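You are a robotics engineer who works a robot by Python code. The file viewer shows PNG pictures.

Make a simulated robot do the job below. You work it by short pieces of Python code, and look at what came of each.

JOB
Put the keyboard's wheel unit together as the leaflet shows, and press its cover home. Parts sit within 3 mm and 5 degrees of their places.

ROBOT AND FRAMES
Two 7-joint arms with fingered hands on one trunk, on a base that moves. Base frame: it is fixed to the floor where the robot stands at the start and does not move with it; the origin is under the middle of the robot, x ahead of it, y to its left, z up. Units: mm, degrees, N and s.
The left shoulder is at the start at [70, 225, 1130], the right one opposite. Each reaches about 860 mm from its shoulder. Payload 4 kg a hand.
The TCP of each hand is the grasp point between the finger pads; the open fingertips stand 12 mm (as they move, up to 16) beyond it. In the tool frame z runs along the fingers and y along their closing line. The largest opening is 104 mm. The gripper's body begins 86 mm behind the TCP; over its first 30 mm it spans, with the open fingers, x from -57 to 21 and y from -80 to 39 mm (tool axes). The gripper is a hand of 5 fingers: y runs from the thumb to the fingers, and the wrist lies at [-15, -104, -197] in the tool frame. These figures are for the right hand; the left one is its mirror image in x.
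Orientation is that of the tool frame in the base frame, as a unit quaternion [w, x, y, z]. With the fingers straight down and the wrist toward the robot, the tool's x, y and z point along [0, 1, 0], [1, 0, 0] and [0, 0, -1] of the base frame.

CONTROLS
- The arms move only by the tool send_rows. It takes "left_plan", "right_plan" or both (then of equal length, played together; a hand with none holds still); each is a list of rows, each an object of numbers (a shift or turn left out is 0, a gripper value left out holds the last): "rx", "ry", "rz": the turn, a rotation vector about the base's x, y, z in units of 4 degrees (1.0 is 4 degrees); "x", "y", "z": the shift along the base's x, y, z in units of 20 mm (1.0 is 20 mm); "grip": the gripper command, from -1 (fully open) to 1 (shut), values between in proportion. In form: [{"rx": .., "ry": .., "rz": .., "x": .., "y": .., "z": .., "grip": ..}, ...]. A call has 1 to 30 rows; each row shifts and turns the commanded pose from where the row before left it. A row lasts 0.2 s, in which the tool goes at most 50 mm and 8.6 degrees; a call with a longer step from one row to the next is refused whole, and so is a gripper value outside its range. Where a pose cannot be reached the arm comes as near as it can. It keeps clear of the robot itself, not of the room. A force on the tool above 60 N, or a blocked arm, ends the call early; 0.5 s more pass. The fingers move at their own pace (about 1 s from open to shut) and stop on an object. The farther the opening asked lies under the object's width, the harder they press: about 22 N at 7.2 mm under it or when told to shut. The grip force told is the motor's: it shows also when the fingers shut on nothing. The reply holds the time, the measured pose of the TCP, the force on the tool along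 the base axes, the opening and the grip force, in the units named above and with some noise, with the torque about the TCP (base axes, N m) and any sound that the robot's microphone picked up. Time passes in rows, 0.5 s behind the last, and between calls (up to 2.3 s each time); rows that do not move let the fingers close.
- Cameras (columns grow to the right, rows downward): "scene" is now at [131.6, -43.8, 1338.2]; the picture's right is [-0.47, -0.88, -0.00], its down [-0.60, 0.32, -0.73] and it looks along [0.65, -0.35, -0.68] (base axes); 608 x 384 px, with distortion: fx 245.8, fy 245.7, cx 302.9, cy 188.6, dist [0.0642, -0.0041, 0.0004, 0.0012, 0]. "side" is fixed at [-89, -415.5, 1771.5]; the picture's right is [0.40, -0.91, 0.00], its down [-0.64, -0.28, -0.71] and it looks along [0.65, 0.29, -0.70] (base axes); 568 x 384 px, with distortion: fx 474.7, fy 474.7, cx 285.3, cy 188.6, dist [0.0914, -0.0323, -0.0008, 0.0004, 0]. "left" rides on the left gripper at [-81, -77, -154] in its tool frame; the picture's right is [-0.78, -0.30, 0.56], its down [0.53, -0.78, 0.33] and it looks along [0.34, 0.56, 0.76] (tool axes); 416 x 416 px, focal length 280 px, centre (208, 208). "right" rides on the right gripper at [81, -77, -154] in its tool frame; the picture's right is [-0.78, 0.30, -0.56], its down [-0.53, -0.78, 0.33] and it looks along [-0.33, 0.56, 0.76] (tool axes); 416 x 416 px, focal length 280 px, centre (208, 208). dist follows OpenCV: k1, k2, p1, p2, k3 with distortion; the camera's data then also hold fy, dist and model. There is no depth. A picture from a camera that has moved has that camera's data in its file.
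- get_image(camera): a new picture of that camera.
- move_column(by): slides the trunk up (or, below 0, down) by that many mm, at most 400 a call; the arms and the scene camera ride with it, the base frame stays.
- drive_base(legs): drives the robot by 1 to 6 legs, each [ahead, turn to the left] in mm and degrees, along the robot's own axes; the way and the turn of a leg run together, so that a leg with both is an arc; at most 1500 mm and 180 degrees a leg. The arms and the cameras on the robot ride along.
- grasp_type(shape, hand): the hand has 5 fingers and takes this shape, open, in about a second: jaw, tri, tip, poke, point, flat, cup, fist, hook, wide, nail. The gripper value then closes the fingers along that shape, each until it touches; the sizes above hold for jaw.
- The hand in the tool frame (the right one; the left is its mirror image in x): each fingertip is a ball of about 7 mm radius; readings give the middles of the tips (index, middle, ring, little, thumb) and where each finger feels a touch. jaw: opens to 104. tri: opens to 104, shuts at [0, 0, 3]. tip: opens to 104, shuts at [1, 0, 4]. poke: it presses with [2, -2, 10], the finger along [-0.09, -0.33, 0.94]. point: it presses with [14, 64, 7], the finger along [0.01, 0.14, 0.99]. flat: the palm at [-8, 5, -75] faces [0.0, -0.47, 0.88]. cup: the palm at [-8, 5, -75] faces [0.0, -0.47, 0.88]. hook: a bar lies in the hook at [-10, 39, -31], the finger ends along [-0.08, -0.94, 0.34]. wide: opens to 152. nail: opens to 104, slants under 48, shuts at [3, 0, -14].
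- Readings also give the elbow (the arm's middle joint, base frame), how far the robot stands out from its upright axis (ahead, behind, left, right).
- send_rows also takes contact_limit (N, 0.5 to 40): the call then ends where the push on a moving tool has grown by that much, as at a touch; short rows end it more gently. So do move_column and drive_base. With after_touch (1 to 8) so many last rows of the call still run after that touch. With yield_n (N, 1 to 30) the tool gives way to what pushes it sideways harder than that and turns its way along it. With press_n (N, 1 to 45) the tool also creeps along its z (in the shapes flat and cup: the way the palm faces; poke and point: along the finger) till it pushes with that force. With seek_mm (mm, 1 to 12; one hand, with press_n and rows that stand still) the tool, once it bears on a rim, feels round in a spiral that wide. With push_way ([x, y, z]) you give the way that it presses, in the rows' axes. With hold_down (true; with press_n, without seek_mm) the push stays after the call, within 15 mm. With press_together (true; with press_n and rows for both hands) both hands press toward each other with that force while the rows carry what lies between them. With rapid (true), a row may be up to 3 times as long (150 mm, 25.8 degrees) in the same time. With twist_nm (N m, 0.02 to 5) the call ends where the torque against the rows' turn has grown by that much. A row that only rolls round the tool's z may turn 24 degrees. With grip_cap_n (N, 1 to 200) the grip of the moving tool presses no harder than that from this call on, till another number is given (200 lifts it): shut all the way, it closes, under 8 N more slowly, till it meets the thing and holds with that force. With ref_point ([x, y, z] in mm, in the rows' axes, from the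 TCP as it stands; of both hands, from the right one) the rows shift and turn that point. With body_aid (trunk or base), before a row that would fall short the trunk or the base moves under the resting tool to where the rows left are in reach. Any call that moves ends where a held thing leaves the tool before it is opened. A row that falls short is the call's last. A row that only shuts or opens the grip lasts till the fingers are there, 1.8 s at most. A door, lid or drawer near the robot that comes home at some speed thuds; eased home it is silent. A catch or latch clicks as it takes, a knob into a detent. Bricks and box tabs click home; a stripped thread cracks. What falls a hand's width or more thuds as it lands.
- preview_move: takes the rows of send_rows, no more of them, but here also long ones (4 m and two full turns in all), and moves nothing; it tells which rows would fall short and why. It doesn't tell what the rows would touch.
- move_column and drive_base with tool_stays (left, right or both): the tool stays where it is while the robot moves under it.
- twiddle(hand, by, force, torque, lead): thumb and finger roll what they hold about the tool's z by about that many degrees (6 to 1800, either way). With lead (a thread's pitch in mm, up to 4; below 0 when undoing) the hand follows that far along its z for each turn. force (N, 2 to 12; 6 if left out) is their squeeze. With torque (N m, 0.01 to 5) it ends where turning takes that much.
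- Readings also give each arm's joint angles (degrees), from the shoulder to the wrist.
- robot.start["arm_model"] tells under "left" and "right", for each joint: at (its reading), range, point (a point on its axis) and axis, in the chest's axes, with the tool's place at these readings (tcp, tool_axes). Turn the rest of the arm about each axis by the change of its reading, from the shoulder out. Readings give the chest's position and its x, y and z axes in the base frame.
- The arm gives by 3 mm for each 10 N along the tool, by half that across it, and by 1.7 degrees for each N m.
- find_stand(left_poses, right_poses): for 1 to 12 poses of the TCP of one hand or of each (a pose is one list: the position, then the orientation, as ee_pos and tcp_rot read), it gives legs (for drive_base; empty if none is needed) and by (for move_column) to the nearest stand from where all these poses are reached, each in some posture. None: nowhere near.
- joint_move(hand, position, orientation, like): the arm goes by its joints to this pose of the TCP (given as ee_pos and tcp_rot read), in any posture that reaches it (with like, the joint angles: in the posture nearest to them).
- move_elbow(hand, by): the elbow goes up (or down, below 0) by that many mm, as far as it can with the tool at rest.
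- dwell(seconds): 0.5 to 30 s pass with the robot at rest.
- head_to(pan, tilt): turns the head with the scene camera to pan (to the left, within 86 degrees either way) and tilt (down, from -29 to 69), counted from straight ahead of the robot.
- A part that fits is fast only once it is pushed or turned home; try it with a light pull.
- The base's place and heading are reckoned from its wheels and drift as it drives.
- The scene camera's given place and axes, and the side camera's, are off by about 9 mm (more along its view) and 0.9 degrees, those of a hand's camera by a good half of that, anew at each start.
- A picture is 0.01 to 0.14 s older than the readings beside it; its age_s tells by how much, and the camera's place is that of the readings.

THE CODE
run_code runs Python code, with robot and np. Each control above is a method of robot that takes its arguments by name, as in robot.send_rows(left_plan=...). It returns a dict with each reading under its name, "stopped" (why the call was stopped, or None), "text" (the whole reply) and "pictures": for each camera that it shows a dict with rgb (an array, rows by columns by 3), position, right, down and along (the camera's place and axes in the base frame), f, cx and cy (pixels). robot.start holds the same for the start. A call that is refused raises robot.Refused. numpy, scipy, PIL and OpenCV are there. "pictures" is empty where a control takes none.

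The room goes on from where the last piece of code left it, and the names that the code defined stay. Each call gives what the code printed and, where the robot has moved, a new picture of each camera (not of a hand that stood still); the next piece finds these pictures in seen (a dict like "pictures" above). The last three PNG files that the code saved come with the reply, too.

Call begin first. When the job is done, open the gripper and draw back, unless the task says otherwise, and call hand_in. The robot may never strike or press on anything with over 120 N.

Request:
begin()

```text
The code runs in /workdir/runs/start0.
time_s: 0.0
left_ee_pos: [611.6, -18.6, 1125.8]
left_tcp_rot: [0.0, 0.707, 0.707, -0.001]
left_force: [0.1, -0.4, -0.2]
left_wrist_torque: [0.03, -0.03, -0.03]
left_width: 103.8
left_grip_force: 0.0
left_shape: jaw
left_fingertips: [[-5.4, 58.3, 3.2], [10.8, 58.8, 3.4], [27.3, 59.7, -0.4], [42.4, 56.7, -19.4], [0.2, -59.1, 2.7]]
left_joint angles: [81.3, -6.2, -35.5, 76.1, 22.2, -115.2, 40.4]
left_elbow: [396.3, 176.4, 1095.3]
right_ee_pos: [347.4, -455.6, 1135.9]
right_tcp_rot: [0.0, 0.708, 0.706, 0.0]
right_force: [0.0, 0.6, 0.7]
right_wrist_torque: [-0.02, 0.0, -0.02]
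right_width: 103.6
right_grip_force: 0.1
right_shape: jaw
right_fingertips: [[6.1, 58.3, 3.3], [-10.6, 58.8, 4.2], [-27.3, 58.6, -0.1], [-43.6, 57.0, -18.8], [0.0, -58.7, 1.7]]
right_joint angles: [4.9, 77.7, 51.1, 118.6, 89.4, -111.0, 20.2]
right_elbow: [87.4, -552.4, 1077.9]
trunk travel left (down, up): [-625.0, 315.0]
robot x, y, heading: [0.9, -2.1, 0.2]
stands out: [687.0, 270.0, 308.0, 617.0]
chest position: [0.6, -0.7, 1129.0]
chest axes: [[1.0, 0.0, -0.0002], [0.0, 1.0, 0.0002], [0.0002, -0.0002, 1.0]]
head pan, tilt: [-28.1, 42.9]
at 0 s; pictures: scene, right, left, side
```

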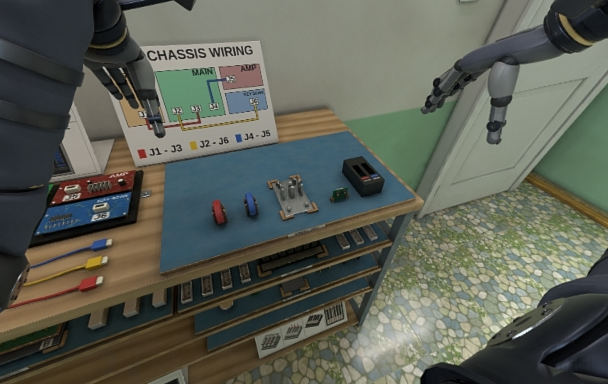

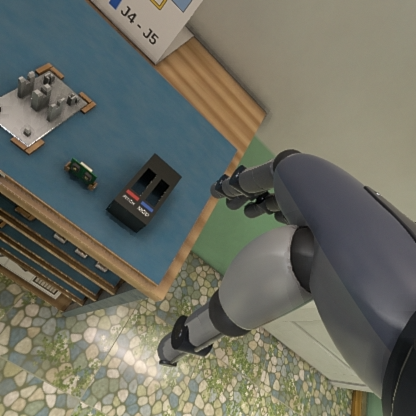

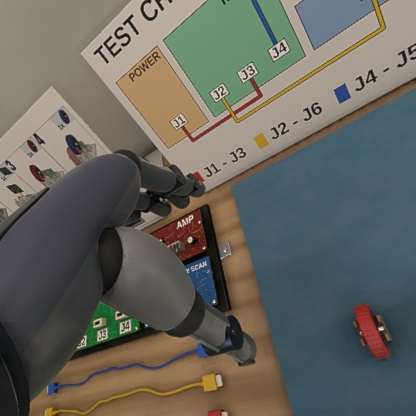

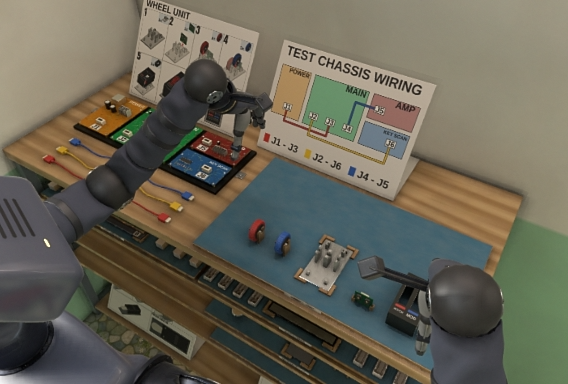

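```python
import numpy as np, cv2, time
from PIL import Image
print(robot.start.keys())
for k,p in robot.start['pictures'].items():
    print(k,{a:(b if a!='rgb' else b.shape) for a,b in p.items()})
print(robot.start['arm_model'])
def crop(p,box,scale,name):
    im=Image.fromarray(p['rgb'] if isinstance(p,dict) else p).crop(box)
    im=im.resize((int(im.width*scale),int(im.height*scale)),Image.LANCZOS); im.save(name)
P=robot.start['pictures']
crop(P['side'],(120,0,280,130),6,'a.png')
crop(P['scene'],(190,140,400,250),5,'b.png')
crop(P['right'],(0,40,220,260),4,'c.png')
```

```text
dict_keys(['stopped', 'text', 'time_s', 'left_ee_pos', 'left_tcp_rot', 'left_force', 'left_wrist_torque', 'left_width', 'left_grip_force', 'left_shape', 'left_fingertips', 'left_joint angles', 'left_elbow', 'right_ee_pos', 'right_tcp_rot', 'right_force', 'right_wrist_torque', 'right_width', 'right_grip_force', 'right_shape', 'right_fingertips', 'right_joint angles', 'right_elbow', 'trunk travel left (down, up)', 'robot x, y, heading', 'stands out', 'chest position', 'chest axes', 'head pan, tilt', 'pictures', 'arm_model'])
scene {'position': array([ 131.6,  -43.8, 1338.2]), 'right': array([-4.717e-01, -8.818e-01, -1.000e-04]), 'down': array([-0.6006,  0.3214, -0.7322]), 'along': array([ 0.6456, -0.3453, -0.6811]), 'f': 245.8, 'cx': 302.9, 'cy': 188.6, 'fy': 245.7, 'dist': array([ 0.0642, -0.0041,  0.0004,  0.0012,  0.    ]), 'model': 'radial', 'age_s': 0.121, 'rgb': (384, 608, 3)}
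right {'position': array([ 270.5, -373.4, 1288. ]), 'right': array([ 0.2952, -0.7764,  0.5568]), 'down': array([-0.7766, -0.5344, -0.3334]), 'along': array([ 0.5566, -0.334 , -0.7607]), 'f': 279.8, 'cx': 208.0, 'cy': 208.0, 'age_s': 0.112, 'rgb': (416, 416, 3)}
left {'position': array([ 533.6,  -99.2, 1280.5]), 'right': array([-0.296 , -0.7757, -0.5574]), 'down': array([-0.7764,  0.5353, -0.3326]), 'along': array([ 0.5564,  0.3343, -0.7607]), 'f': 279.8, 'cx': 208.0, 'cy': 208.0, 'age_s': 0.119, 'rgb': (416, 416, 3)}
side {'position': array([ -89. , -415.5, 1771.5]), 'right': array([ 0.4045, -0.9146,  0.    ]), 'down': array([-0.6445, -0.285 , -0.7095]), 'along': array([ 0.6489,  0.287 , -0.7047]), 'f': 474.7, 'cx': 285.3, 'cy': 188.6, 'fy': 474.7, 'dist': array([ 0.0914, -0.0323, -0.0008,  0.0004,  0.    ]), 'model': 'radial', 'age_s': 0.12, 'rgb': (384, 568, 3)}
{'left': {'at': [81.26, -6.18, -35.48, 76.14, 22.19, -115.17, 40.36], 'range': [[-66.0, 170.0], [-23.0, 147.0], [-147.0, 147.0], [2.0, 144.0], [-164.0, 164.0], [-115.0, 115.0], [-172.0, 172.0]], 'point': [[69.8, 155.2, 0.0], [69.8, 225.2, 0.0], [167.1, 214.6, -14.9], [395.3, 178.1, -33.5], [443.4, 120.7, 34.6], [505.7, -2.8, 193.6], [538.8, -2.8, 149.7]], 'axis': [[0.0, -1.0, 0.0002], [0.1517, 0.0002, 0.9884], [-0.9827, 0.1078, 0.1508], [-0.1748, -0.8097, -0.5603], [-0.2954, 0.5859, -0.7546], [-0.5166, -0.7624, -0.3898], [-0.6017, -0.0006, 0.7987]], 'slides': [False, False, False, False, False, False, False], 'tcp': [610.1, -17.7, -3.6], 'tool_axes': [[-0.0008, 1.0, 0.0001], [1.0, 0.0008, -0.0001], [-0.0001, 0.0001, -1.0]]}, 'right': {'at': [4.91, 77.69, 51.09, 118.63, 89.44, -111.03, 20.23], 'range': [[-66.0, 170.0], [-23.0, 147.0], [-147.0, 147.0], [2.0, 144.0], [-164.0, 164.0], [-115.0, 115.0], [-172.0, 172.0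]], 'point': [[69.8, -154.8, 0.1], [69.8, -224.8, 0.1], [71.6, -321.5, -20.9], [87.1, -550.5, -53.7], [140.7, -537.2, 31.1], [242.6, -469.2, 202.7], [275.7, -469.2, 158.7]], 'axis': [[0.0, -1.0, 0.0002], [-0.9963, 0.0, -0.0857], [0.0183, -0.9771, -0.2122], [-0.8279, -0.1338, 0.5447], [0.4833, 0.3226, 0.8138], [0.2765, -0.9383, 0.2077], [0.6018, 0.0006, -0.7986]], 'slides': [False, False, False, False, False, False, False], 'tcp': [347.0, -454.1, 5.4], 'tool_axes': [[-0.0004, 1.0, 0.0004], [1.0, 0.0004, 0.0], [0.0, 0.0004, -1.0]]}}
at 0 s; pictures: a.png, b.png, c.png
```

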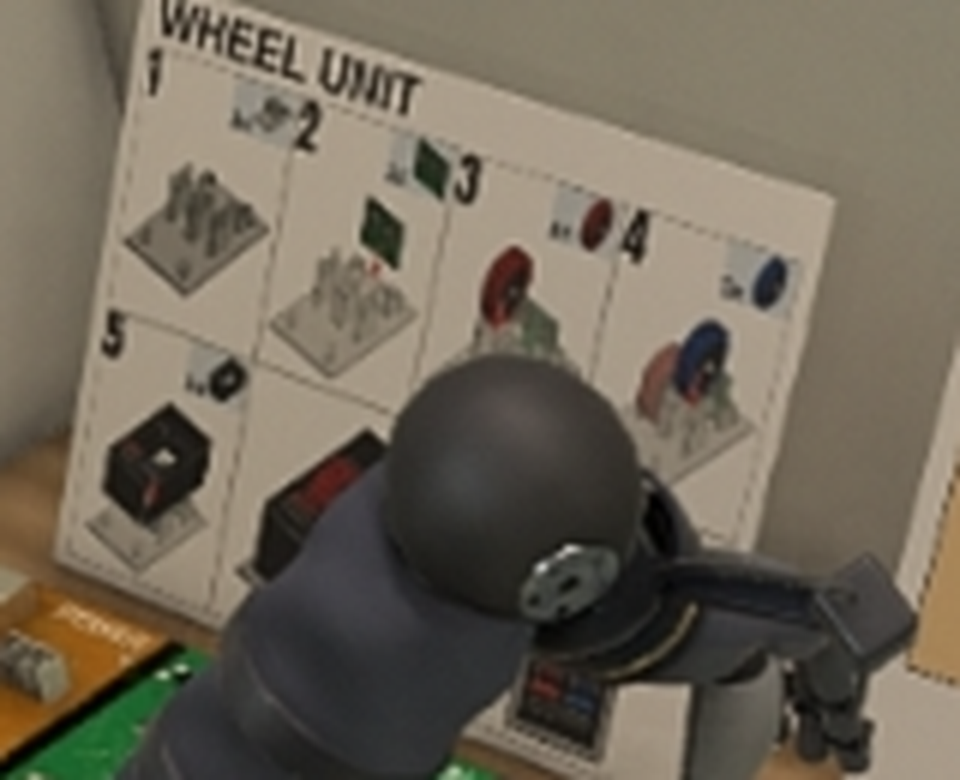

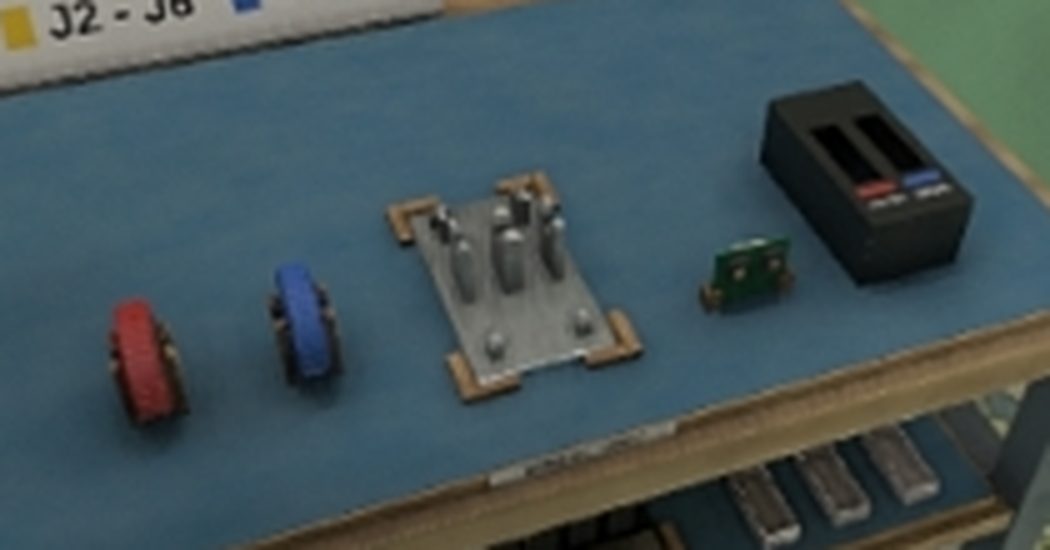

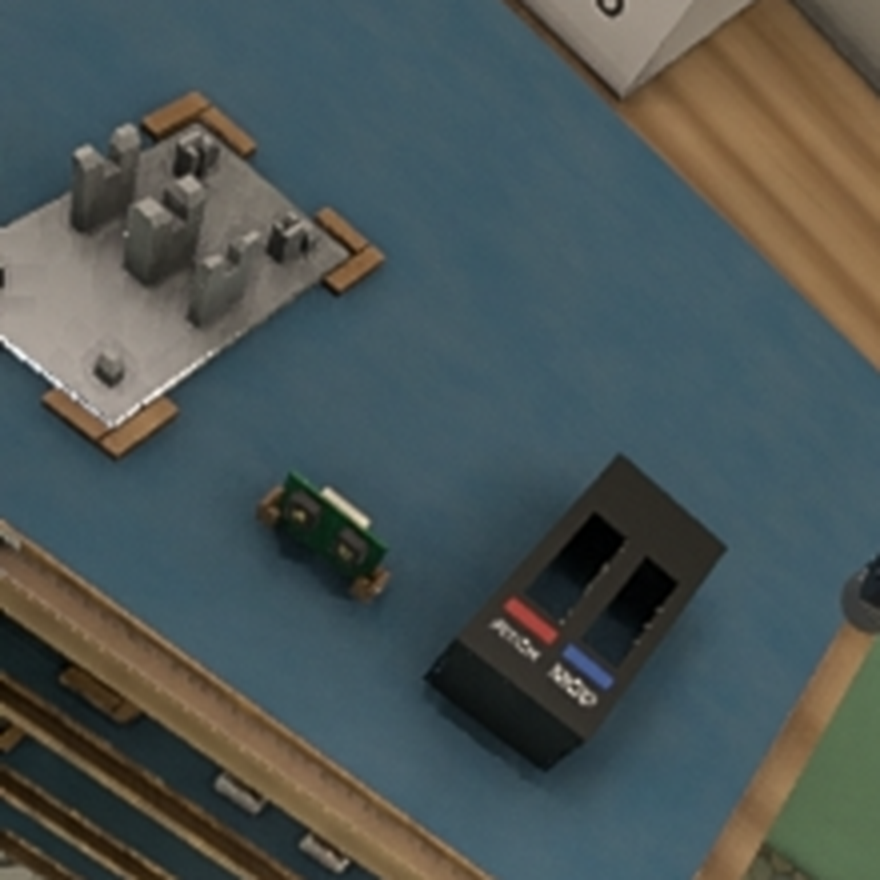

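```python
from scipy.spatial.transform import Rotation as Rot
def ray(p,u,v):
    f=p['f']; fy=p.get('fy',f)
    if 'dist' in p:
        K=np.array([[f,0,p['cx']],[0,fy,p['cy']],[0,0,1]])
        x,y=cv2.undistortPoints(np.array([[[u,v]]],float),K,np.array(p['dist']))[0,0]
    else: x=(u-p['cx'])/f; y=(v-p['cy'])/fy
    d=np.array(p['along'])+x*np.array(p['right'])+y*np.array(p['down'])
    return np.array(p['position'],float),d/np.linalg.norm(d)
def proj(p,X):
    X=np.atleast_2d(np.array(X,float))-p['position']
    c=np.stack([X@p['right'],X@p['down'],X@p['along']],1)
    f=p['f']; fy=p.get('fy',f)
    K=np.array([[f,0,p['cx']],[0,fy,p['cy']],[0,0,1]])
    uv,_=cv2.projectPoints(c,np.zeros(3),np.zeros(3),K,np.array(p.get('dist',np.zeros(5)),float))
    return uv[:,0,:]
def onz(p,u,v,z):
    o,d=ray(p,u,v); return o+d*(z-o[2])/d[2]
def tri(*obs):
    A=np.zeros((3,3));b=np.zeros(3);R=[]
    for p,u,v in obs:
        o,d=ray(p,u,v);M=np.eye(3)-np.outer(d,d);A+=M;b+=M@o;R.append((o,M))
    X=np.linalg.solve(A,b)
    return X,[round(float(np.linalg.norm(M@(X-o))),2) for o,M in R]
np.set_printoptions(precision=2,suppress=True,linewidth=150)
# jig front right corner
print(tri((P['scene'],190+640/5,140+352/5),(P['right'],117/4,40+457/4),(P['side'],329,295)))
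# cover top far right
print(tri((P['scene'],190+862/5,140+82/5),(P['right'],727/4,40+548/4)))
print('red',tri((P['scene'],218,207),(P['left'],371,325),(P['side'],257,226)))
for nm,uv in dict(leafTL=(144,0),leafTR=(259,33),leafBL=(129,93)).items(): print(nm,ray(P['side'],*uv))
print(tri((P['side'],259,33),(P['left'],52,87)))
print(tri((P['side'],285,40),(P['left'],80,53)))
```

```text
(array([ 472.11, -270.75,  881.65]), [3.55, 1.73, 1.84])
(array([ 561.85, -468.17,  923.07]), [1.75, 1.75])
red (array([550.73, -61.41, 929.1 ]), [8.03, 7.28, 3.12])
leafTL (array([ -89. , -415.5, 1771.5]), array([ 0.7 ,  0.6 , -0.39]))
leafTR (array([ -89. , -415.5, 1771.5]), array([ 0.79,  0.41, -0.45]))
leafBL (array([ -89. , -415.5, 1771.5]), array([ 0.6 ,  0.6 , -0.53]))
(array([1032.1 ,  157.02, 1135.81]), [3.4, 3.4])
(array([1006.82,   68.23, 1145.33]), [1.81, 1.81])
at 0 s; pictures: none, as the robot has not moved
```

```python
for uv in [(0,338),(160,287),(300,243),(422,205)]: print('edge',onz(P['scene'],*uv,875))
for uv in [(5,150),(194,247),(525,200),(76,122),(129,93),(258,152),(397,199)]: print('side',uv,onz(P['side'],*uv,875))
def q2R(q): return Rot.from_quat([q[1],q[2],q[3],q[0]])
def R2q(R): q=R.as_quat(); return [float(q[3]),float(q[0]),float(q[1]),float(q[2])]
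DOWN=Rot.from_matrix(np.array([[0,1,0],[1,0,0],[0,0,-1]]).T)
def Rz(a): return Rot.from_euler('z',a,degrees=True)
def Ry(a): return Rot.from_euler('y',a,degrees=True)
def Rx(a): return Rot.from_euler('x',a,degrees=True)
S={'r':robot.start}
def upd(r):
    S['r']=r; return r
def pose(h):
    r=S['r']; return np.array(r[h+'_ee_pos'],float),q2R(r[h+'_tcp_rot'])
def mkrows(dp,dR,step=35,astep=6.5,n=None,grip=None):
    rv=np.degrees(dR.as_rotvec()) if dR is not None else np.zeros(3)
    dp=np.array(dp,float)
    if n is None: n=int(max(1,np.ceil(np.linalg.norm(dp)/step),np.ceil(np.linalg.norm(rv)/astep)))
    row=dict(x=dp[0]/20/n,y=dp[1]/20/n,z=dp[2]/20/n,rx=rv[0]/4/n,ry=rv[1]/4/n,rz=rv[2]/4/n)
    row={k:float(v) for k,v in row.items()}
    if grip is not None: row['grip']=float(grip)
    return [dict(row) for _ in range(n)]
def rows_to(h,p,R=None,**k):
    p0,R0=pose(h)
    return mkrows(np.array(p,float)-p0,None if R is None else R*R0.inv(),**k)
def show(h,r=None):
    r=r or S['r']
    p,R=np.array(r[h+'_ee_pos']),q2R(r[h+'_tcp_rot'])
    print(h,'t',r.get('time_s'),'pos',p,'rot(vs down)',np.degrees((R*DOWN.inv()).as_rotvec()),'F',r.get(h+'_force'),'T',r.get(h+'_wrist_torque'),'w',r.get(h+'_width'),'gf',r.get(h+'_grip_force'),'stop',r.get('stopped'))
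def send(h,rows,**k):
    r=upd(robot.send_rows(**{h+'_plan':rows},**k)); return r
def goto(h,p,R=None,step=35,astep=6.5,grip=None,v=True,**k):
    rows=rows_to(h,p,R,step=step,astep=astep,grip=grip)
    while rows:
        r=send(h,rows[:30],**k); rows=rows[30:]
        if r['stopped']: break
    if v: show(h)
    return r
def prev(h,p,R=None):
    rows=rows_to(h,p,R,step=45,astep=8)
    print(robot.preview_move(**{h+'_plan':rows})['text'])
prev('left',[780,300,1130],Ry(-30)*DOWN)
```

```text
edge [491.   310.32 875.  ]
edge [457.03  89.89 875.  ]
edge [ 416.69 -188.89  875.  ]
edge [ 373.83 -516.77  875.  ]
side (5, 150) [556.53 739.25 875.  ]
side (194, 247) [468.68  68.34 875.  ]
side (525, 200) [ 946.83 -629.31  875.  ]
side (76, 122) [741.57 651.91 875.  ]
side (129, 93) [937.56 604.1  875.  ]
side (258, 152) [842.32  83.06 875.  ]
side (397, 199) [ 819.1 -332.5  875. ]
every row is in reach
left fingertips at the last pose, as now bent (base frame): [[830.0, 295.0, 1157.0], [832.0, 312.0, 1157.0], [831.0, 329.0, 1161.0], [818.0, 344.0, 1176.0], [729.0, 301.0, 1099.0]]
at 0 s; pictures: scene, side
```

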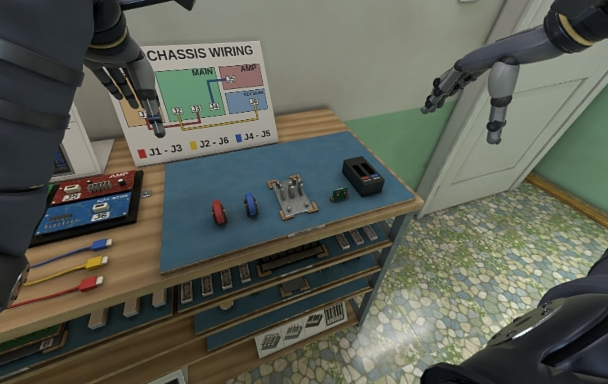

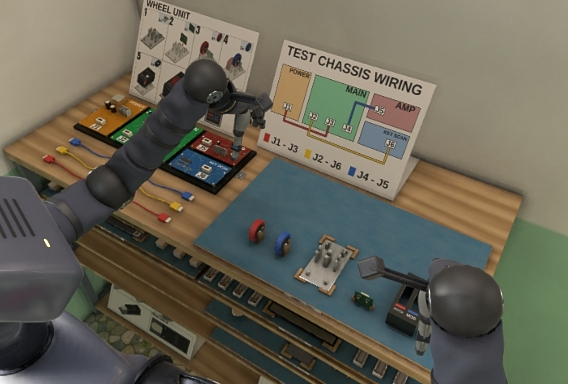

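```python
R1=Rz(-10)*Ry(-22)*DOWN
prev('left',[780,440,1110],R1)
goto('left',[780,440,1110],R1)
p=robot.get_image(camera='left')['pictures']['left']
crop(p,(0,0,416,416),2.5,'a.png')
```

```text
every row is in reach
left fingertips at the last pose, as now bent (base frame): [[832.0, 425.0, 1130.0], [836.0, 442.0, 1129.0], [838.0, 459.0, 1133.0], [831.0, 475.0, 1150.0], [725.0, 450.0, 1087.0]]
left t 3.3 pos [ 778.7  440.9 1113.7] rot(vs down) [ -1.96 -21.88  -9.72] F [0.6, -0.4, 0.4] T [-0.03, 0.05, 0.01] w 103.8 gf 0.1 stop None
at 3 s; pictures: scene, left, side, a.png
```

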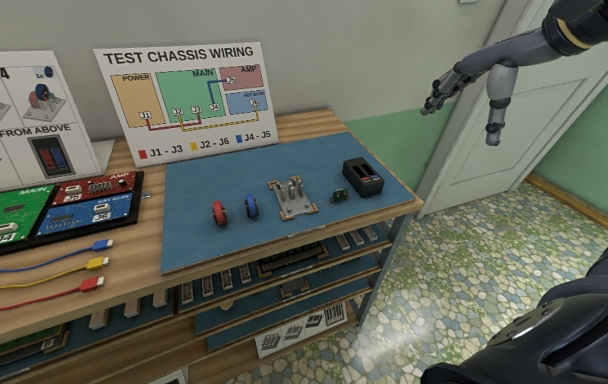

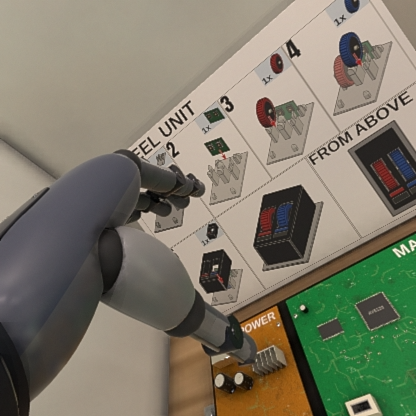

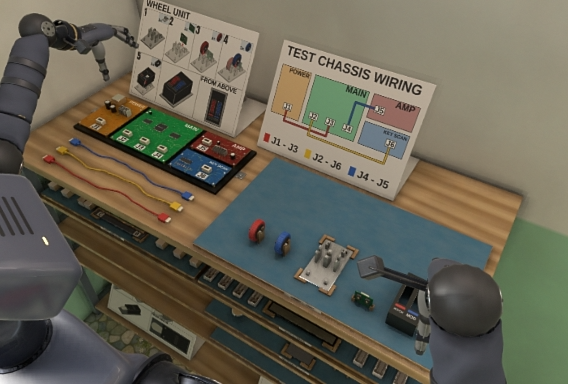

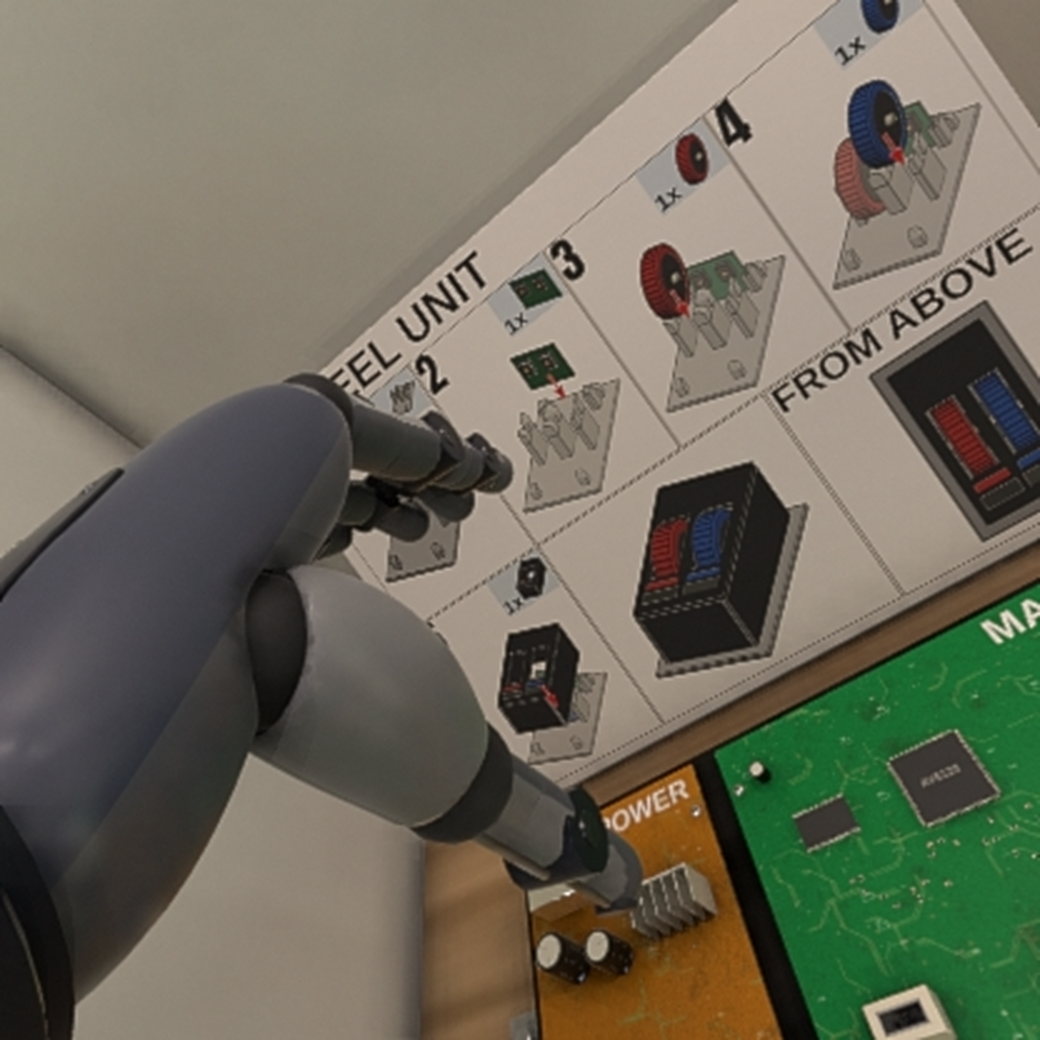

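```python
sd=seen['side']; L1=p
crop(sd,(120,0,280,150),6,'a.png')
print(tri((sd,120+490/6,375/6),(L1,662/2.5,280/2.5)))  # rough
print(tri((sd,232,66),(L1,876/2.5,123/2.5)))
print(tri((sd,147,78),(L1,540/2.5,675/2.5)))
print(tri((sd,177,89),(L1,715/2.5,560/2.5)))
print(tri((sd,216,106),(L1,985/2.5,425/2.5)))
```

```text
(array([ 960.9 ,  316.26, 1066.85]), [19.4, 19.4])
(array([ 952.38,  209.24, 1072.23]), [7.34, 7.34])
(array([932.92, 507.94, 960.73]), [1.6, 1.6])
(array([917.17, 388.24, 963.26]), [1.99, 1.99])
(array([900.98, 247.91, 947.66]), [2.31, 2.31])
at 3 s; pictures: a.png
```

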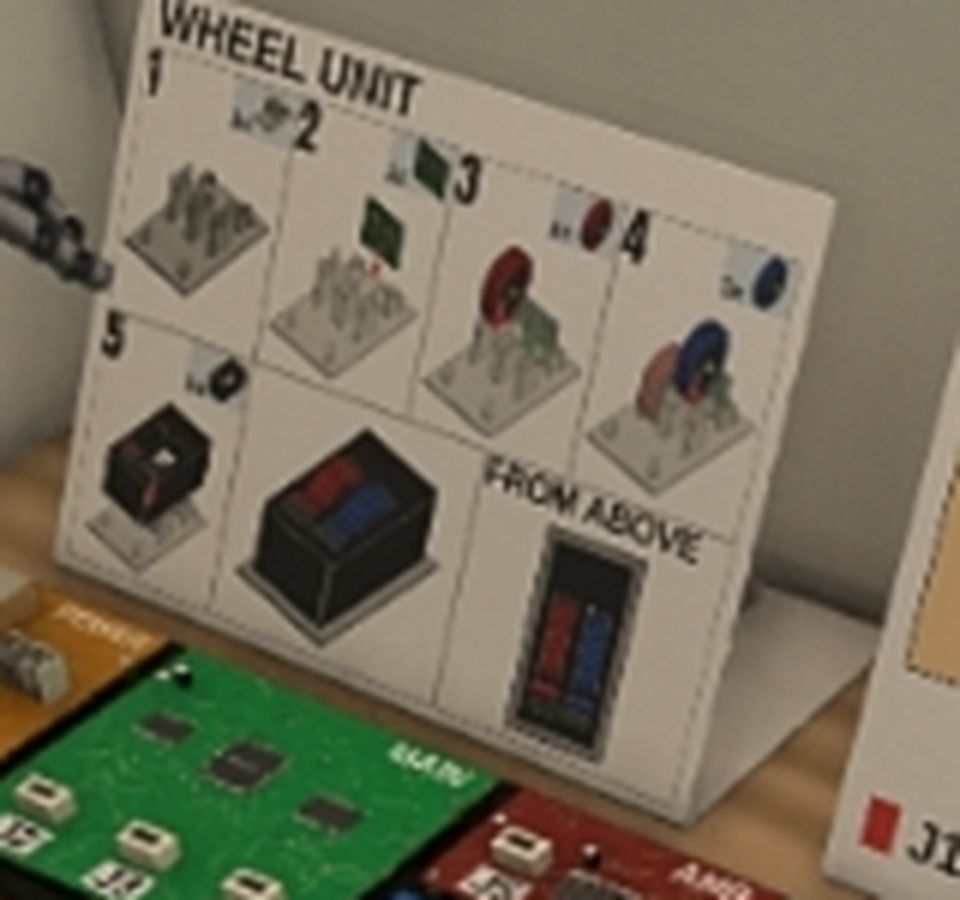

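```python
R1=Rz(-8)*Ry(-35)*DOWN
prev('left',[850,470,1110],R1)
goto('left',[850,470,1110],R1)
def grab(cam,n=1):
    ps=[robot.get_image(camera=cam)['pictures'][cam] for _ in range(n)]
    p=dict(ps[-1]); p['rgb']=np.mean([q['rgb'].astype(float) for q in ps],0).round().astype(np.uint8)
    p['position']=np.mean([q['position'] for q in ps],0)
    for k in ('right','down','along'):
        v=np.mean([q[k] for q in ps],0); p[k]=v/np.linalg.norm(v)
    return p
def rect(p,o,ex,ey,w,h,s,name=None):
    # picture of plane: o top-left, ex right, ey down, size mm, s px/mm
    xs,ys=np.meshgrid((np.arange(int(w*s))+.5)/s,(np.arange(int(h*s))+.5)/s)
    X=np.array(o,float)+xs[...,None]*np.array(ex)+ys[...,None]*np.array(ey)
    uv=fproj(p,X.reshape(-1,3)).reshape(xs.shape+(2,)).astype(np.float32)
    im=cv2.remap(p['rgb'],uv[...,0],uv[...,1],cv2.INTER_CUBIC)
    if name: Image.fromarray(im).save(name)
    return im
def fproj(p,X):
    X=np.atleast_2d(np.array(X,float))-p['position']
    z=X@p['along']; x=X@p['right']/z; y=X@p['down']/z
    if 'dist' in p:
        k1,k2,p1,p2,k3=p['dist']; r2=x*x+y*y; c=1+k1*r2+k2*r2**2+k3*r2**3
        x,y=x*c+2*p1*x*y+p2*(r2+2*x*x), y*c+p1*(r2+2*y*y)+2*p2*x*y
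    return np.stack([p['f']*x+p['cx'],p.get('fy',p['f'])*y+p['cy']],1)
L2=grab('left',3)
ex=np.array([-0.135,-0.99,0]); ey=np.array([-0.47,0.064,-0.88])
o=np.array([917,388,963])-ex*200-ey*220
rect(L2,o,ex,ey,440,320,3.2,'a.png');
```

```text
left hand would fall short: row 2 (row 2: the arm is stretched; short by 26.0 mm and 4.0 degrees; no clear posture reaches the last pose from here; it does with the base 100.0 mm ahead and 0.0 to the left; with body_aid the robot looks for a place from which the rows are in reach)
left fingertips at the last pose, as now bent (base frame): [[897.0, 458.0, 1138.0], [901.0, 474.0, 1138.0], [902.0, 491.0, 1142.0], [891.0, 508.0, 1155.0], [803.0, 477.0, 1071.0]]
left t 4.5 pos [ 826.   460.8 1108.5] rot(vs down) [ -2.22 -30.95  -8.46] F [-0.6, 0.0, -0.1] T [0.03, -0.03, 0.0] w 103.8 gf 0.1 stop None
at 4 s; pictures: scene, left, side, a.png
```

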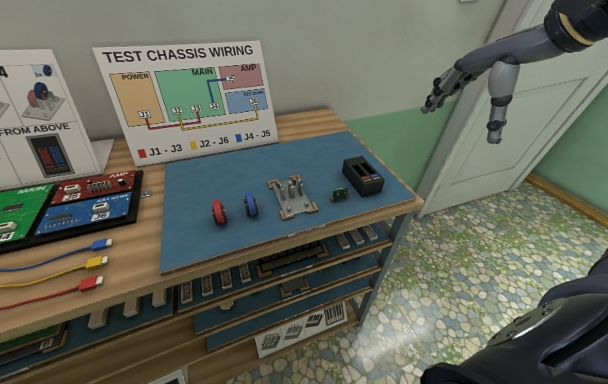

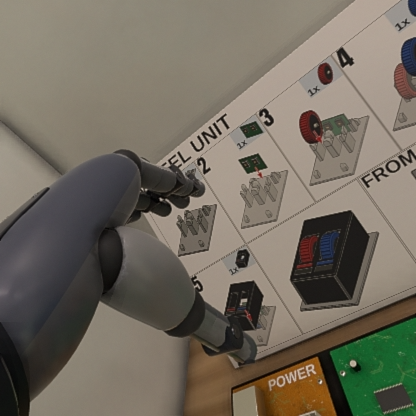

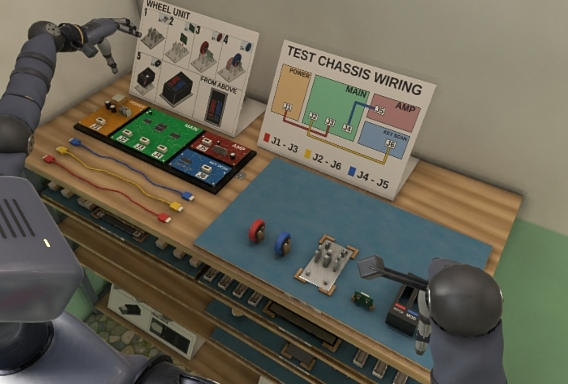

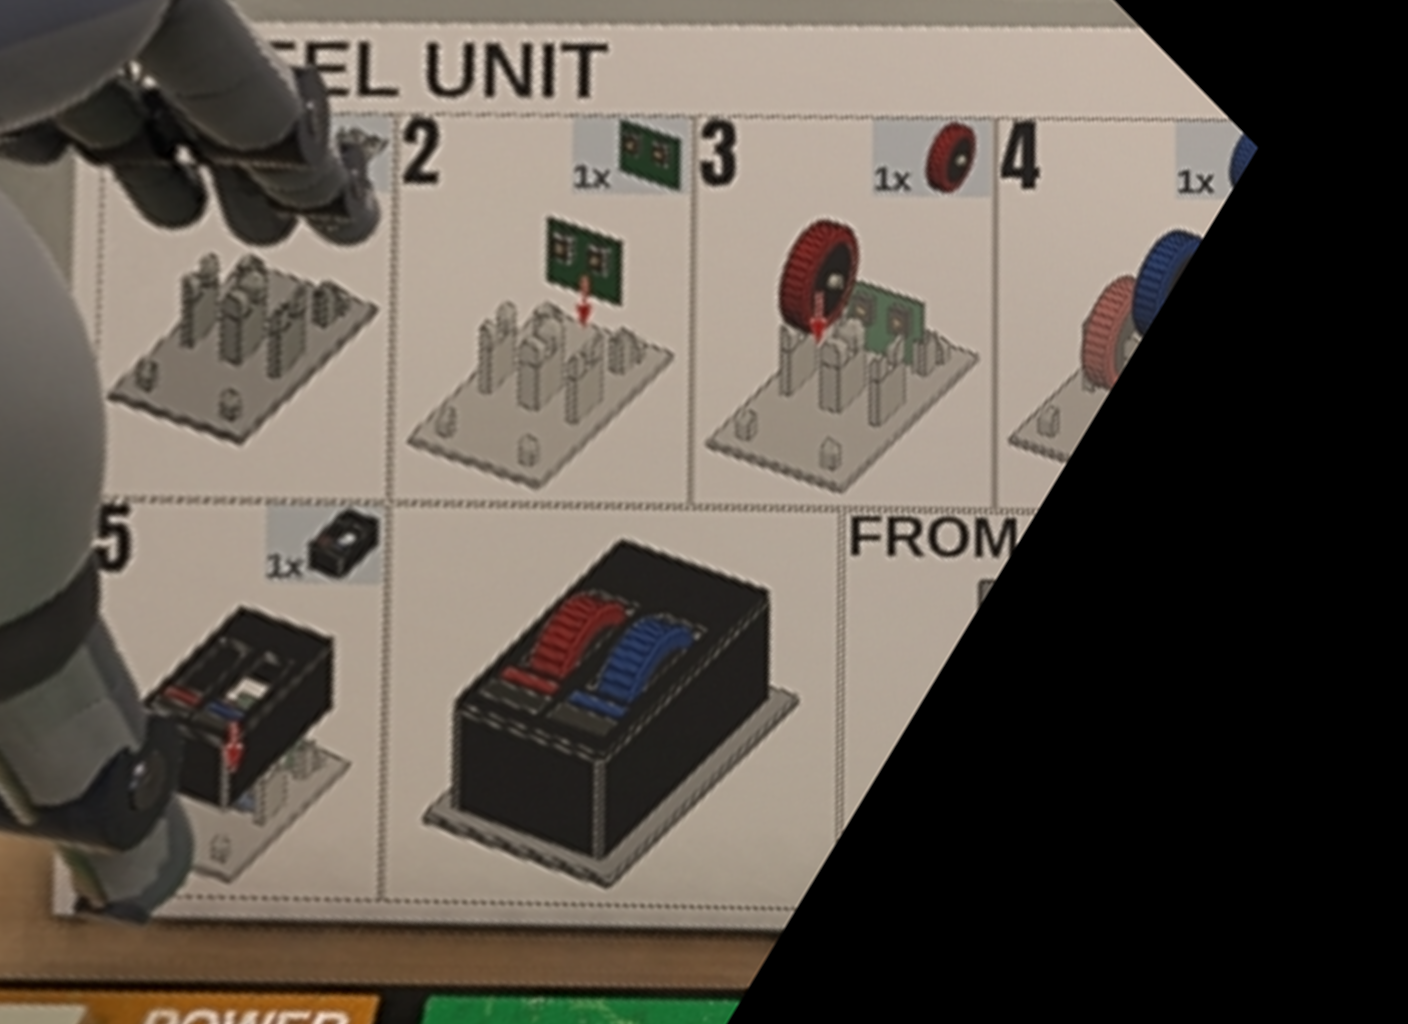

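```python
goto('left',[600,250,1150],DOWN)
prev('right',[470,-330,1020],DOWN)
goto('right',[470,-330,1020],DOWN)
views=[]
def snap(h,n=2,tag=None):
    upd(robot.dwell(seconds=0.5))
    ps=[];pp=[];qq=[]
    for _ in range(n):
        r=robot.get_image(camera=h); ps.append(r['pictures'][h])
        if h+'_ee_pos' in r: pp.append(r[h+'_ee_pos']); qq.append(q2R(r[h+'_tcp_rot']))
    p=dict(ps[-1]); p['rgb']=np.mean([q['rgb'].astype(float) for q in ps],0).round().astype(np.uint8)
    p['position']=np.mean([q['position'] for q in ps],0)
    for k in ('right','down','along'):
        v=np.mean([q[k] for q in ps],0); p[k]=v/np.linalg.norm(v)
    if not pp: pp=[pose(h)[0]]; qq=[pose(h)[1]]
    p['tcp']=np.mean(pp,0); p['R']=Rot.concatenate(qq).mean(); p['hand']=h; p['tips']=np.array(S['r'][h+'_fingertips']); p['tag']=tag
    p['single']=[(q['position'],q['along']) for q in ps]
    views.append(p); return p
p=snap('right',3); print(p['single'],p['tcp'])
print(robot.get_image(camera='right')['text'])
crop(p,(0,0,416,416),3,'a.png')
```

```text
left t 7.1 pos [ 602.6  248.7 1153.3] rot(vs down) [ 0.32 -0.16  0.16] F [-1.1, -0.3, 0.0] T [-0.01, -0.03, 0.0] w 103.8 gf 0.1 stop None
every row is in reach
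right fingertips at the last pose, as now bent (base frame): [[527.0, -323.0, 1018.0], [528.0, -340.0, 1017.0], [528.0, -357.0, 1021.0], [526.0, -372.0, 1040.0], [410.0, -330.0, 1019.0]]
right t 8.9 pos [ 470.8 -329.8 1020.6] rot(vs down) [ 0.08  0.08 -0.16] F [-0.7, 0.5, 0.4] T [0.01, -0.03, 0.0] w 103.9 gf 0.1 stop None
[(array([ 393.6, -250.3, 1174.3]), array([ 0.56, -0.33, -0.76])), (array([ 393.6, -250.3, 1174.3]), array([ 0.56, -0.33, -0.76])), (array([ 393.6, -250.3, 1174.3]), array([ 0.56, -0.33, -0.76]))] [ 471.1 -329.5 1020.5]
taken
at 9 s; pictures: scene, right, left, side, a.png
```

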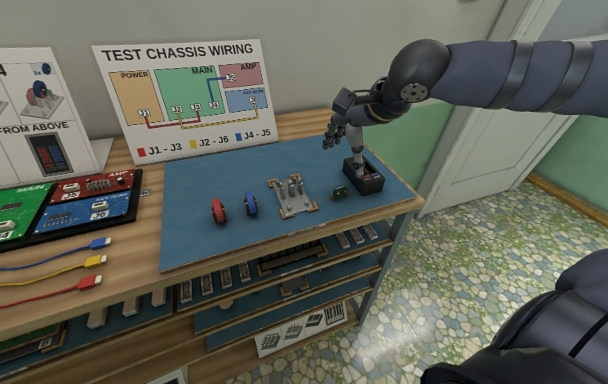

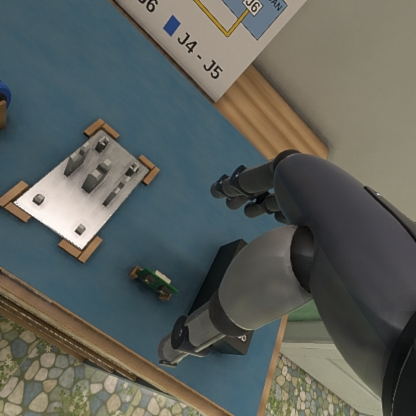

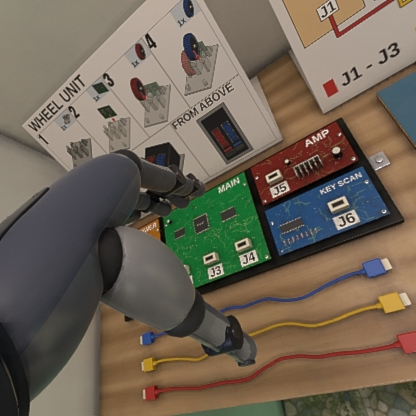

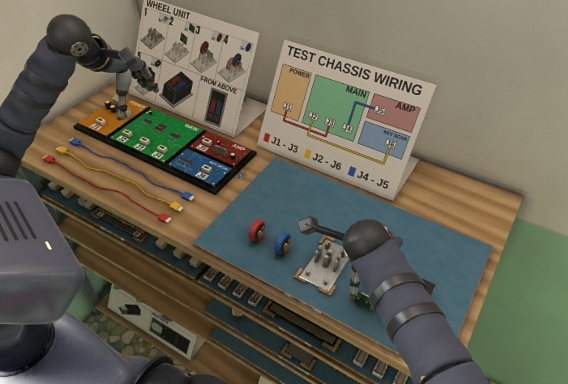

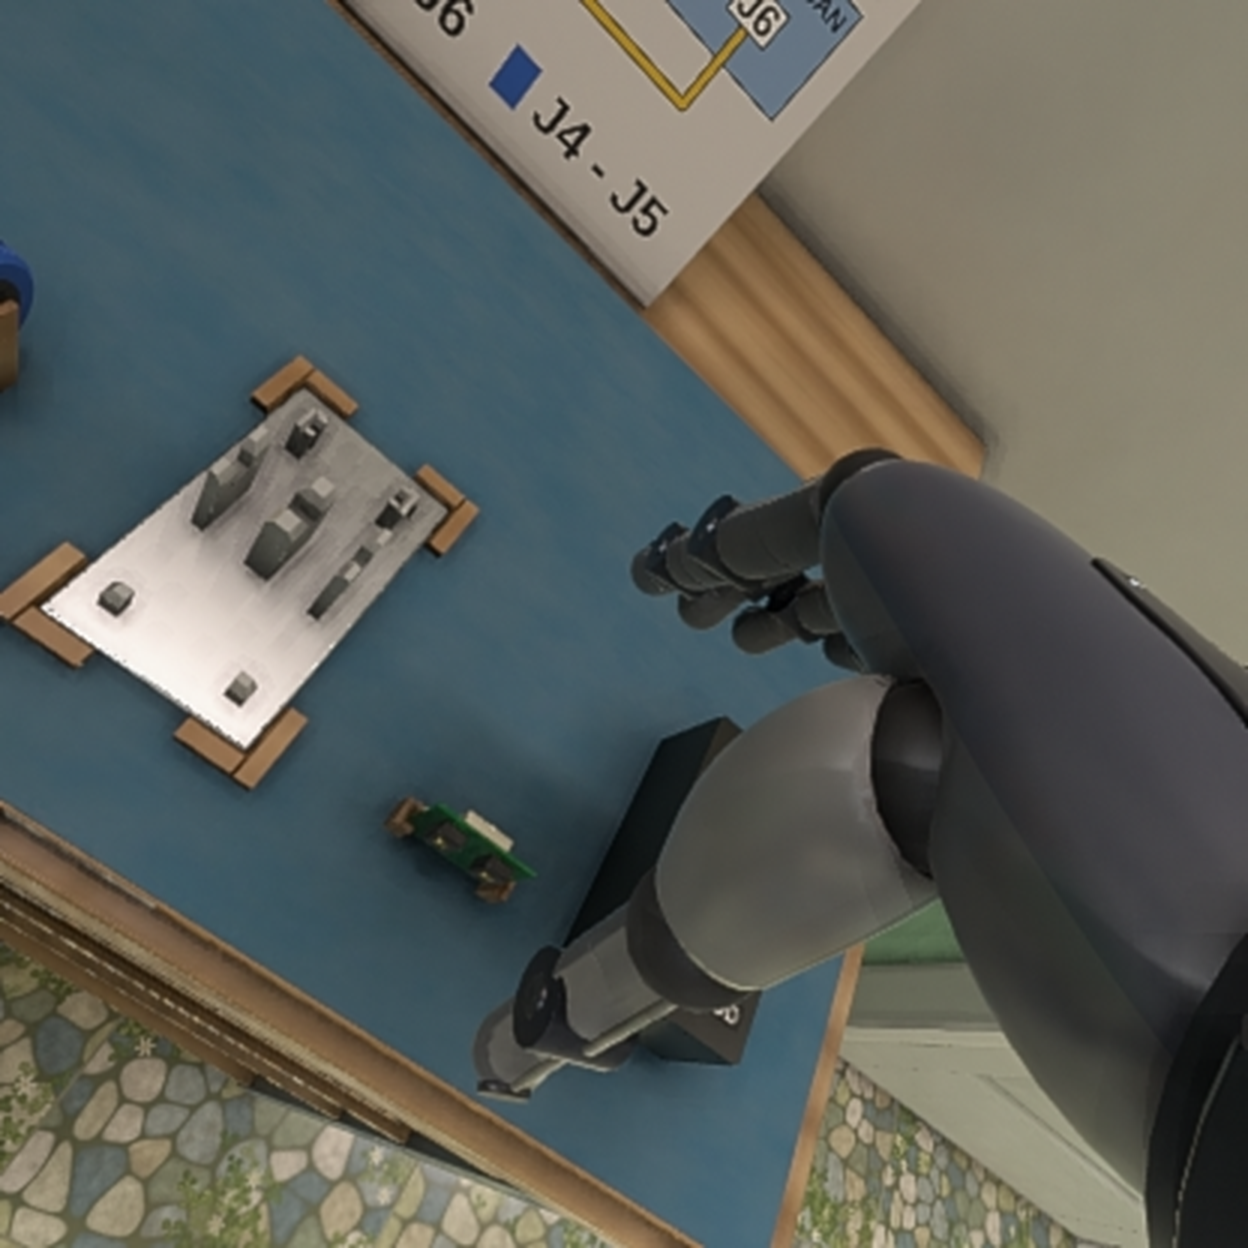

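```python
t0=time.time()
for i in range(5):
    r=upd(robot.dwell(seconds=0.5)); g=robot.get_image(camera='right'); q=g['pictures']['right']
    R=q2R(r['right_tcp_rot']); 
    print(r['time_s'],r['right_ee_pos'],r['right_tcp_rot'],q['position'],np.round(q['along'],4).tolist(),np.round(q['right'],4).tolist(),R.inv().apply(q['position']-r['right_ee_pos']))
print(g.keys(),time.time()-t0)
print(r['text'])
```

```text
9.9 [471.2, -329.5, 1020.5] [0.0, 0.708, 0.706, 0.001] [ 393.7 -250.3 1174.3] [0.5563, -0.3311, -0.7622] [0.2979, -0.7768, 0.5548] [  79.2   -77.51 -153.8 ]
10.5 [471.2, -329.5, 1020.5] [0.0, 0.708, 0.706, 0.001] [ 393.8 -250.2 1174.2] [0.5562, -0.3311, -0.7622] [0.2979, -0.7768, 0.5548] [  79.3   -77.41 -153.7 ]
11.0 [471.3, -329.5, 1020.5] [0.0, 0.708, 0.706, 0.001] [ 393.8 -250.2 1174.2] [0.5562, -0.3312, -0.7622] [0.298, -0.7767, 0.5549] [  79.3   -77.51 -153.7 ]
11.5 [471.3, -329.5, 1020.5] [0.0, 0.708, 0.706, 0.0] [ 393.8 -250.2 1174.2] [0.5562, -0.3312, -0.7622] [0.298, -0.7767, 0.555] [  79.08  -77.72 -153.7 ]
12.0 [471.3, -329.5, 1020.5] [0.0, 0.708, 0.706, 0.001] [ 393.8 -250.2 1174.2] [0.5562, -0.3312, -0.7622] [0.298, -0.7767, 0.5549] [  79.3   -77.51 -153.7 ]
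dict_keys(['stopped', 'text', 'taken', 'pictures']) 9.255429983139038
time_s: 12.0
left_ee_pos: [601.5, 248.6, 1151.2]
left_tcp_rot: [0.0, 0.707, 0.708, 0.002]
left_force: [-0.2, 0.1, -0.3]
left_mean force: [0.04, 0.22, -0.2]
left_wrist_torque: [-0.01, 0.0, 0.01]
left_width: 103.8
left_grip_force: 0.0
left_shape: jaw
left_fingertips: [[-5.4, 58.3, 3.2], [10.8, 58.8, 3.4], [27.3, 59.7, -0.4], [42.4, 56.7, -19.4], [0.2, -59.1, 2.7]]
left_joint angles: [85.7, 36.1, -39.7, 89.4, 55.3, -109.0, 32.6]
left_elbow: [345.2, 408.9, 1122.8]
right_ee_pos: [471.3, -329.5, 1020.5]
right_tcp_rot: [0.0, 0.708, 0.706, 0.001]
right_force: [0.5, -0.1, -0.1]
right_mean force: [-0.29, 0.14, -0.07]
right_wrist_torque: [-0.01, 0.02, 0.01]
right_width: 103.9
right_grip_force: 0.1
right_shape: jaw
right_fingertips: [[6.1, 58.3, 3.3], [-10.6, 58.8, 4.2], [-27.3, 58.6, -0.1], [-43.6, 57.0, -18.8], [0.0, -58.7, 1.7]]
right_joint angles: [-18.9, 107.7, 28.8, 124.7, 81.8, -61.1, 49.1]
right_elbow: [121.2, -534.2, 1224.2]
trunk travel left (down, up): [-620.0, 320.0]
robot x, y, heading: [0.9, -2.1, 0.2]
stands out: [678.0, 270.0, 490.0, 614.0]
chest position: [0.2, -0.1, 1126.2]
chest axes: [[1.0, 0.0, -0.0002], [0.0, 1.0, 0.0001], [0.0002, -0.0001, 1.0]]
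head pan, tilt: [-28.1, 42.9]
at 12 s; pictures: scene, side
```

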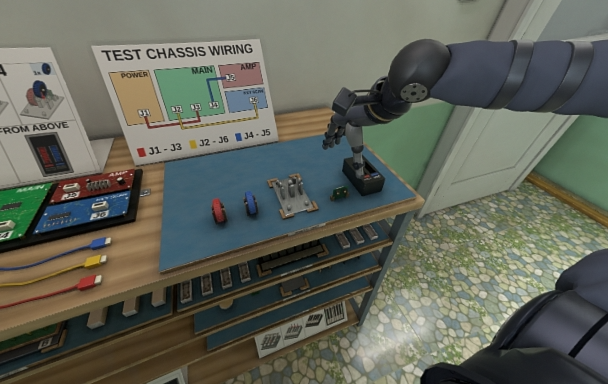

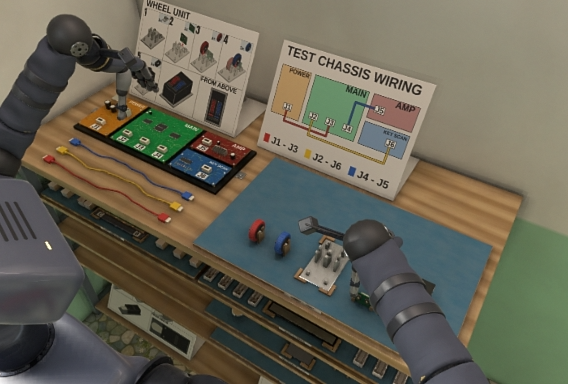

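```python
def can(h,p,R):
    rows=rows_to(h,p,R,step=45,astep=8)
    t=robot.preview_move(**{h+'_plan':rows})['text']
    ok=t.startswith('every row')
    if not ok: print('NOT OK',t.split('\n')[0])
    return ok
def viewat(h,tgt,yaw,z=980,tilt=None,tag=None,n=2,off=(41,59)):
    R=Rz(yaw)*DOWN if tilt is None else Rz(yaw)*tilt*DOWN
    o=Rz(yaw).apply([off[0],off[1] if h=='right' else -off[1],0])
    p=np.array([tgt[0]-o[0],tgt[1]-o[1],z])
    if not can(h,p,R): return None
    goto(h,p,R); return snap(h,n,tag)
fc=(530,-218)
vs=[]
for yaw in (-40,0,45,90):
    v=viewat('right',fc,yaw,tag='frame%d'%yaw)
    if v is not None:
        vs.append(v); print(v['R'].inv().apply(v['position']-v['tcp']), S['r']['right_joint angles'])
def mosaic(ims,name,cols=2,scale=1):
    ims=[np.array(Image.fromarray(i).resize((int(i.shape[1]*scale),int(i.shape[0]*scale)),Image.LANCZOS)) for i in ims]
    H=max(i.shape[0] for i in ims);W=max(i.shape[1] for i in ims)
    rows=(len(ims)+cols-1)//cols
    M=np.zeros((rows*H,cols*W,3),np.uint8)
    for k,i in enumerate(ims): M[k//cols*H:k//cols*H+i.shape[0],k%cols*W:k%cols*W+i.shape[1]]=i
    Image.fromarray(M).save(name)
mosaic([v['rgb'] for v in vs],'a.png',2,1.8)
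```

```text
right t 13.8 pos [ 458.4 -235.3  979.9] rot(vs down) [ -0.25   0.08 -39.84] F [-0.1, -0.1, 0.3] T [0.03, -0.01, -0.01] w 103.9 gf 0.2 stop None
[  80.91  -76.71 -153.66] [-40.3, 138.7, 43.7, 130.1, 78.2, -78.2, 120.0]
right t 16.2 pos [ 490.1 -279.1  979.9] rot(vs down) [ 0.32 -0.16  0.  ] F [0.1, 0.1, 0.2] T [-0.02, -0.01, 0.01] w 103.9 gf 0.1 stop None
[  81.16  -77.05 -154.88] [-35.1, 117.1, 36.7, 126.0, 73.0, -55.2, 64.7]
right t 18.4 pos [ 541.2 -287.4  977.8] rot(vs down) [-0.17  0.5  45.23] F [0.1, -0.1, -0.5] T [-0.03, -0.01, 0.02] w 103.9 gf 0.1 stop None
[  79.97  -79.06 -154.45] [-49.8, 117.5, 47.1, 101.3, 117.9, -45.9, -20.0]
right t 20.9 pos [ 591.  -259.9  982.4] rot(vs down) [ 0.27 -0.27 90.23] F [0.4, 0.1, -0.1] T [0.02, 0.01, -0.03] w 103.9 gf 0.0 stop None
[  81.61  -76.56 -154.21] [-66.7, 136.9, 57.1, 66.9, 149.2, -73.3, -81.1]
at 21 s; pictures: scene, right, side, a.png
```

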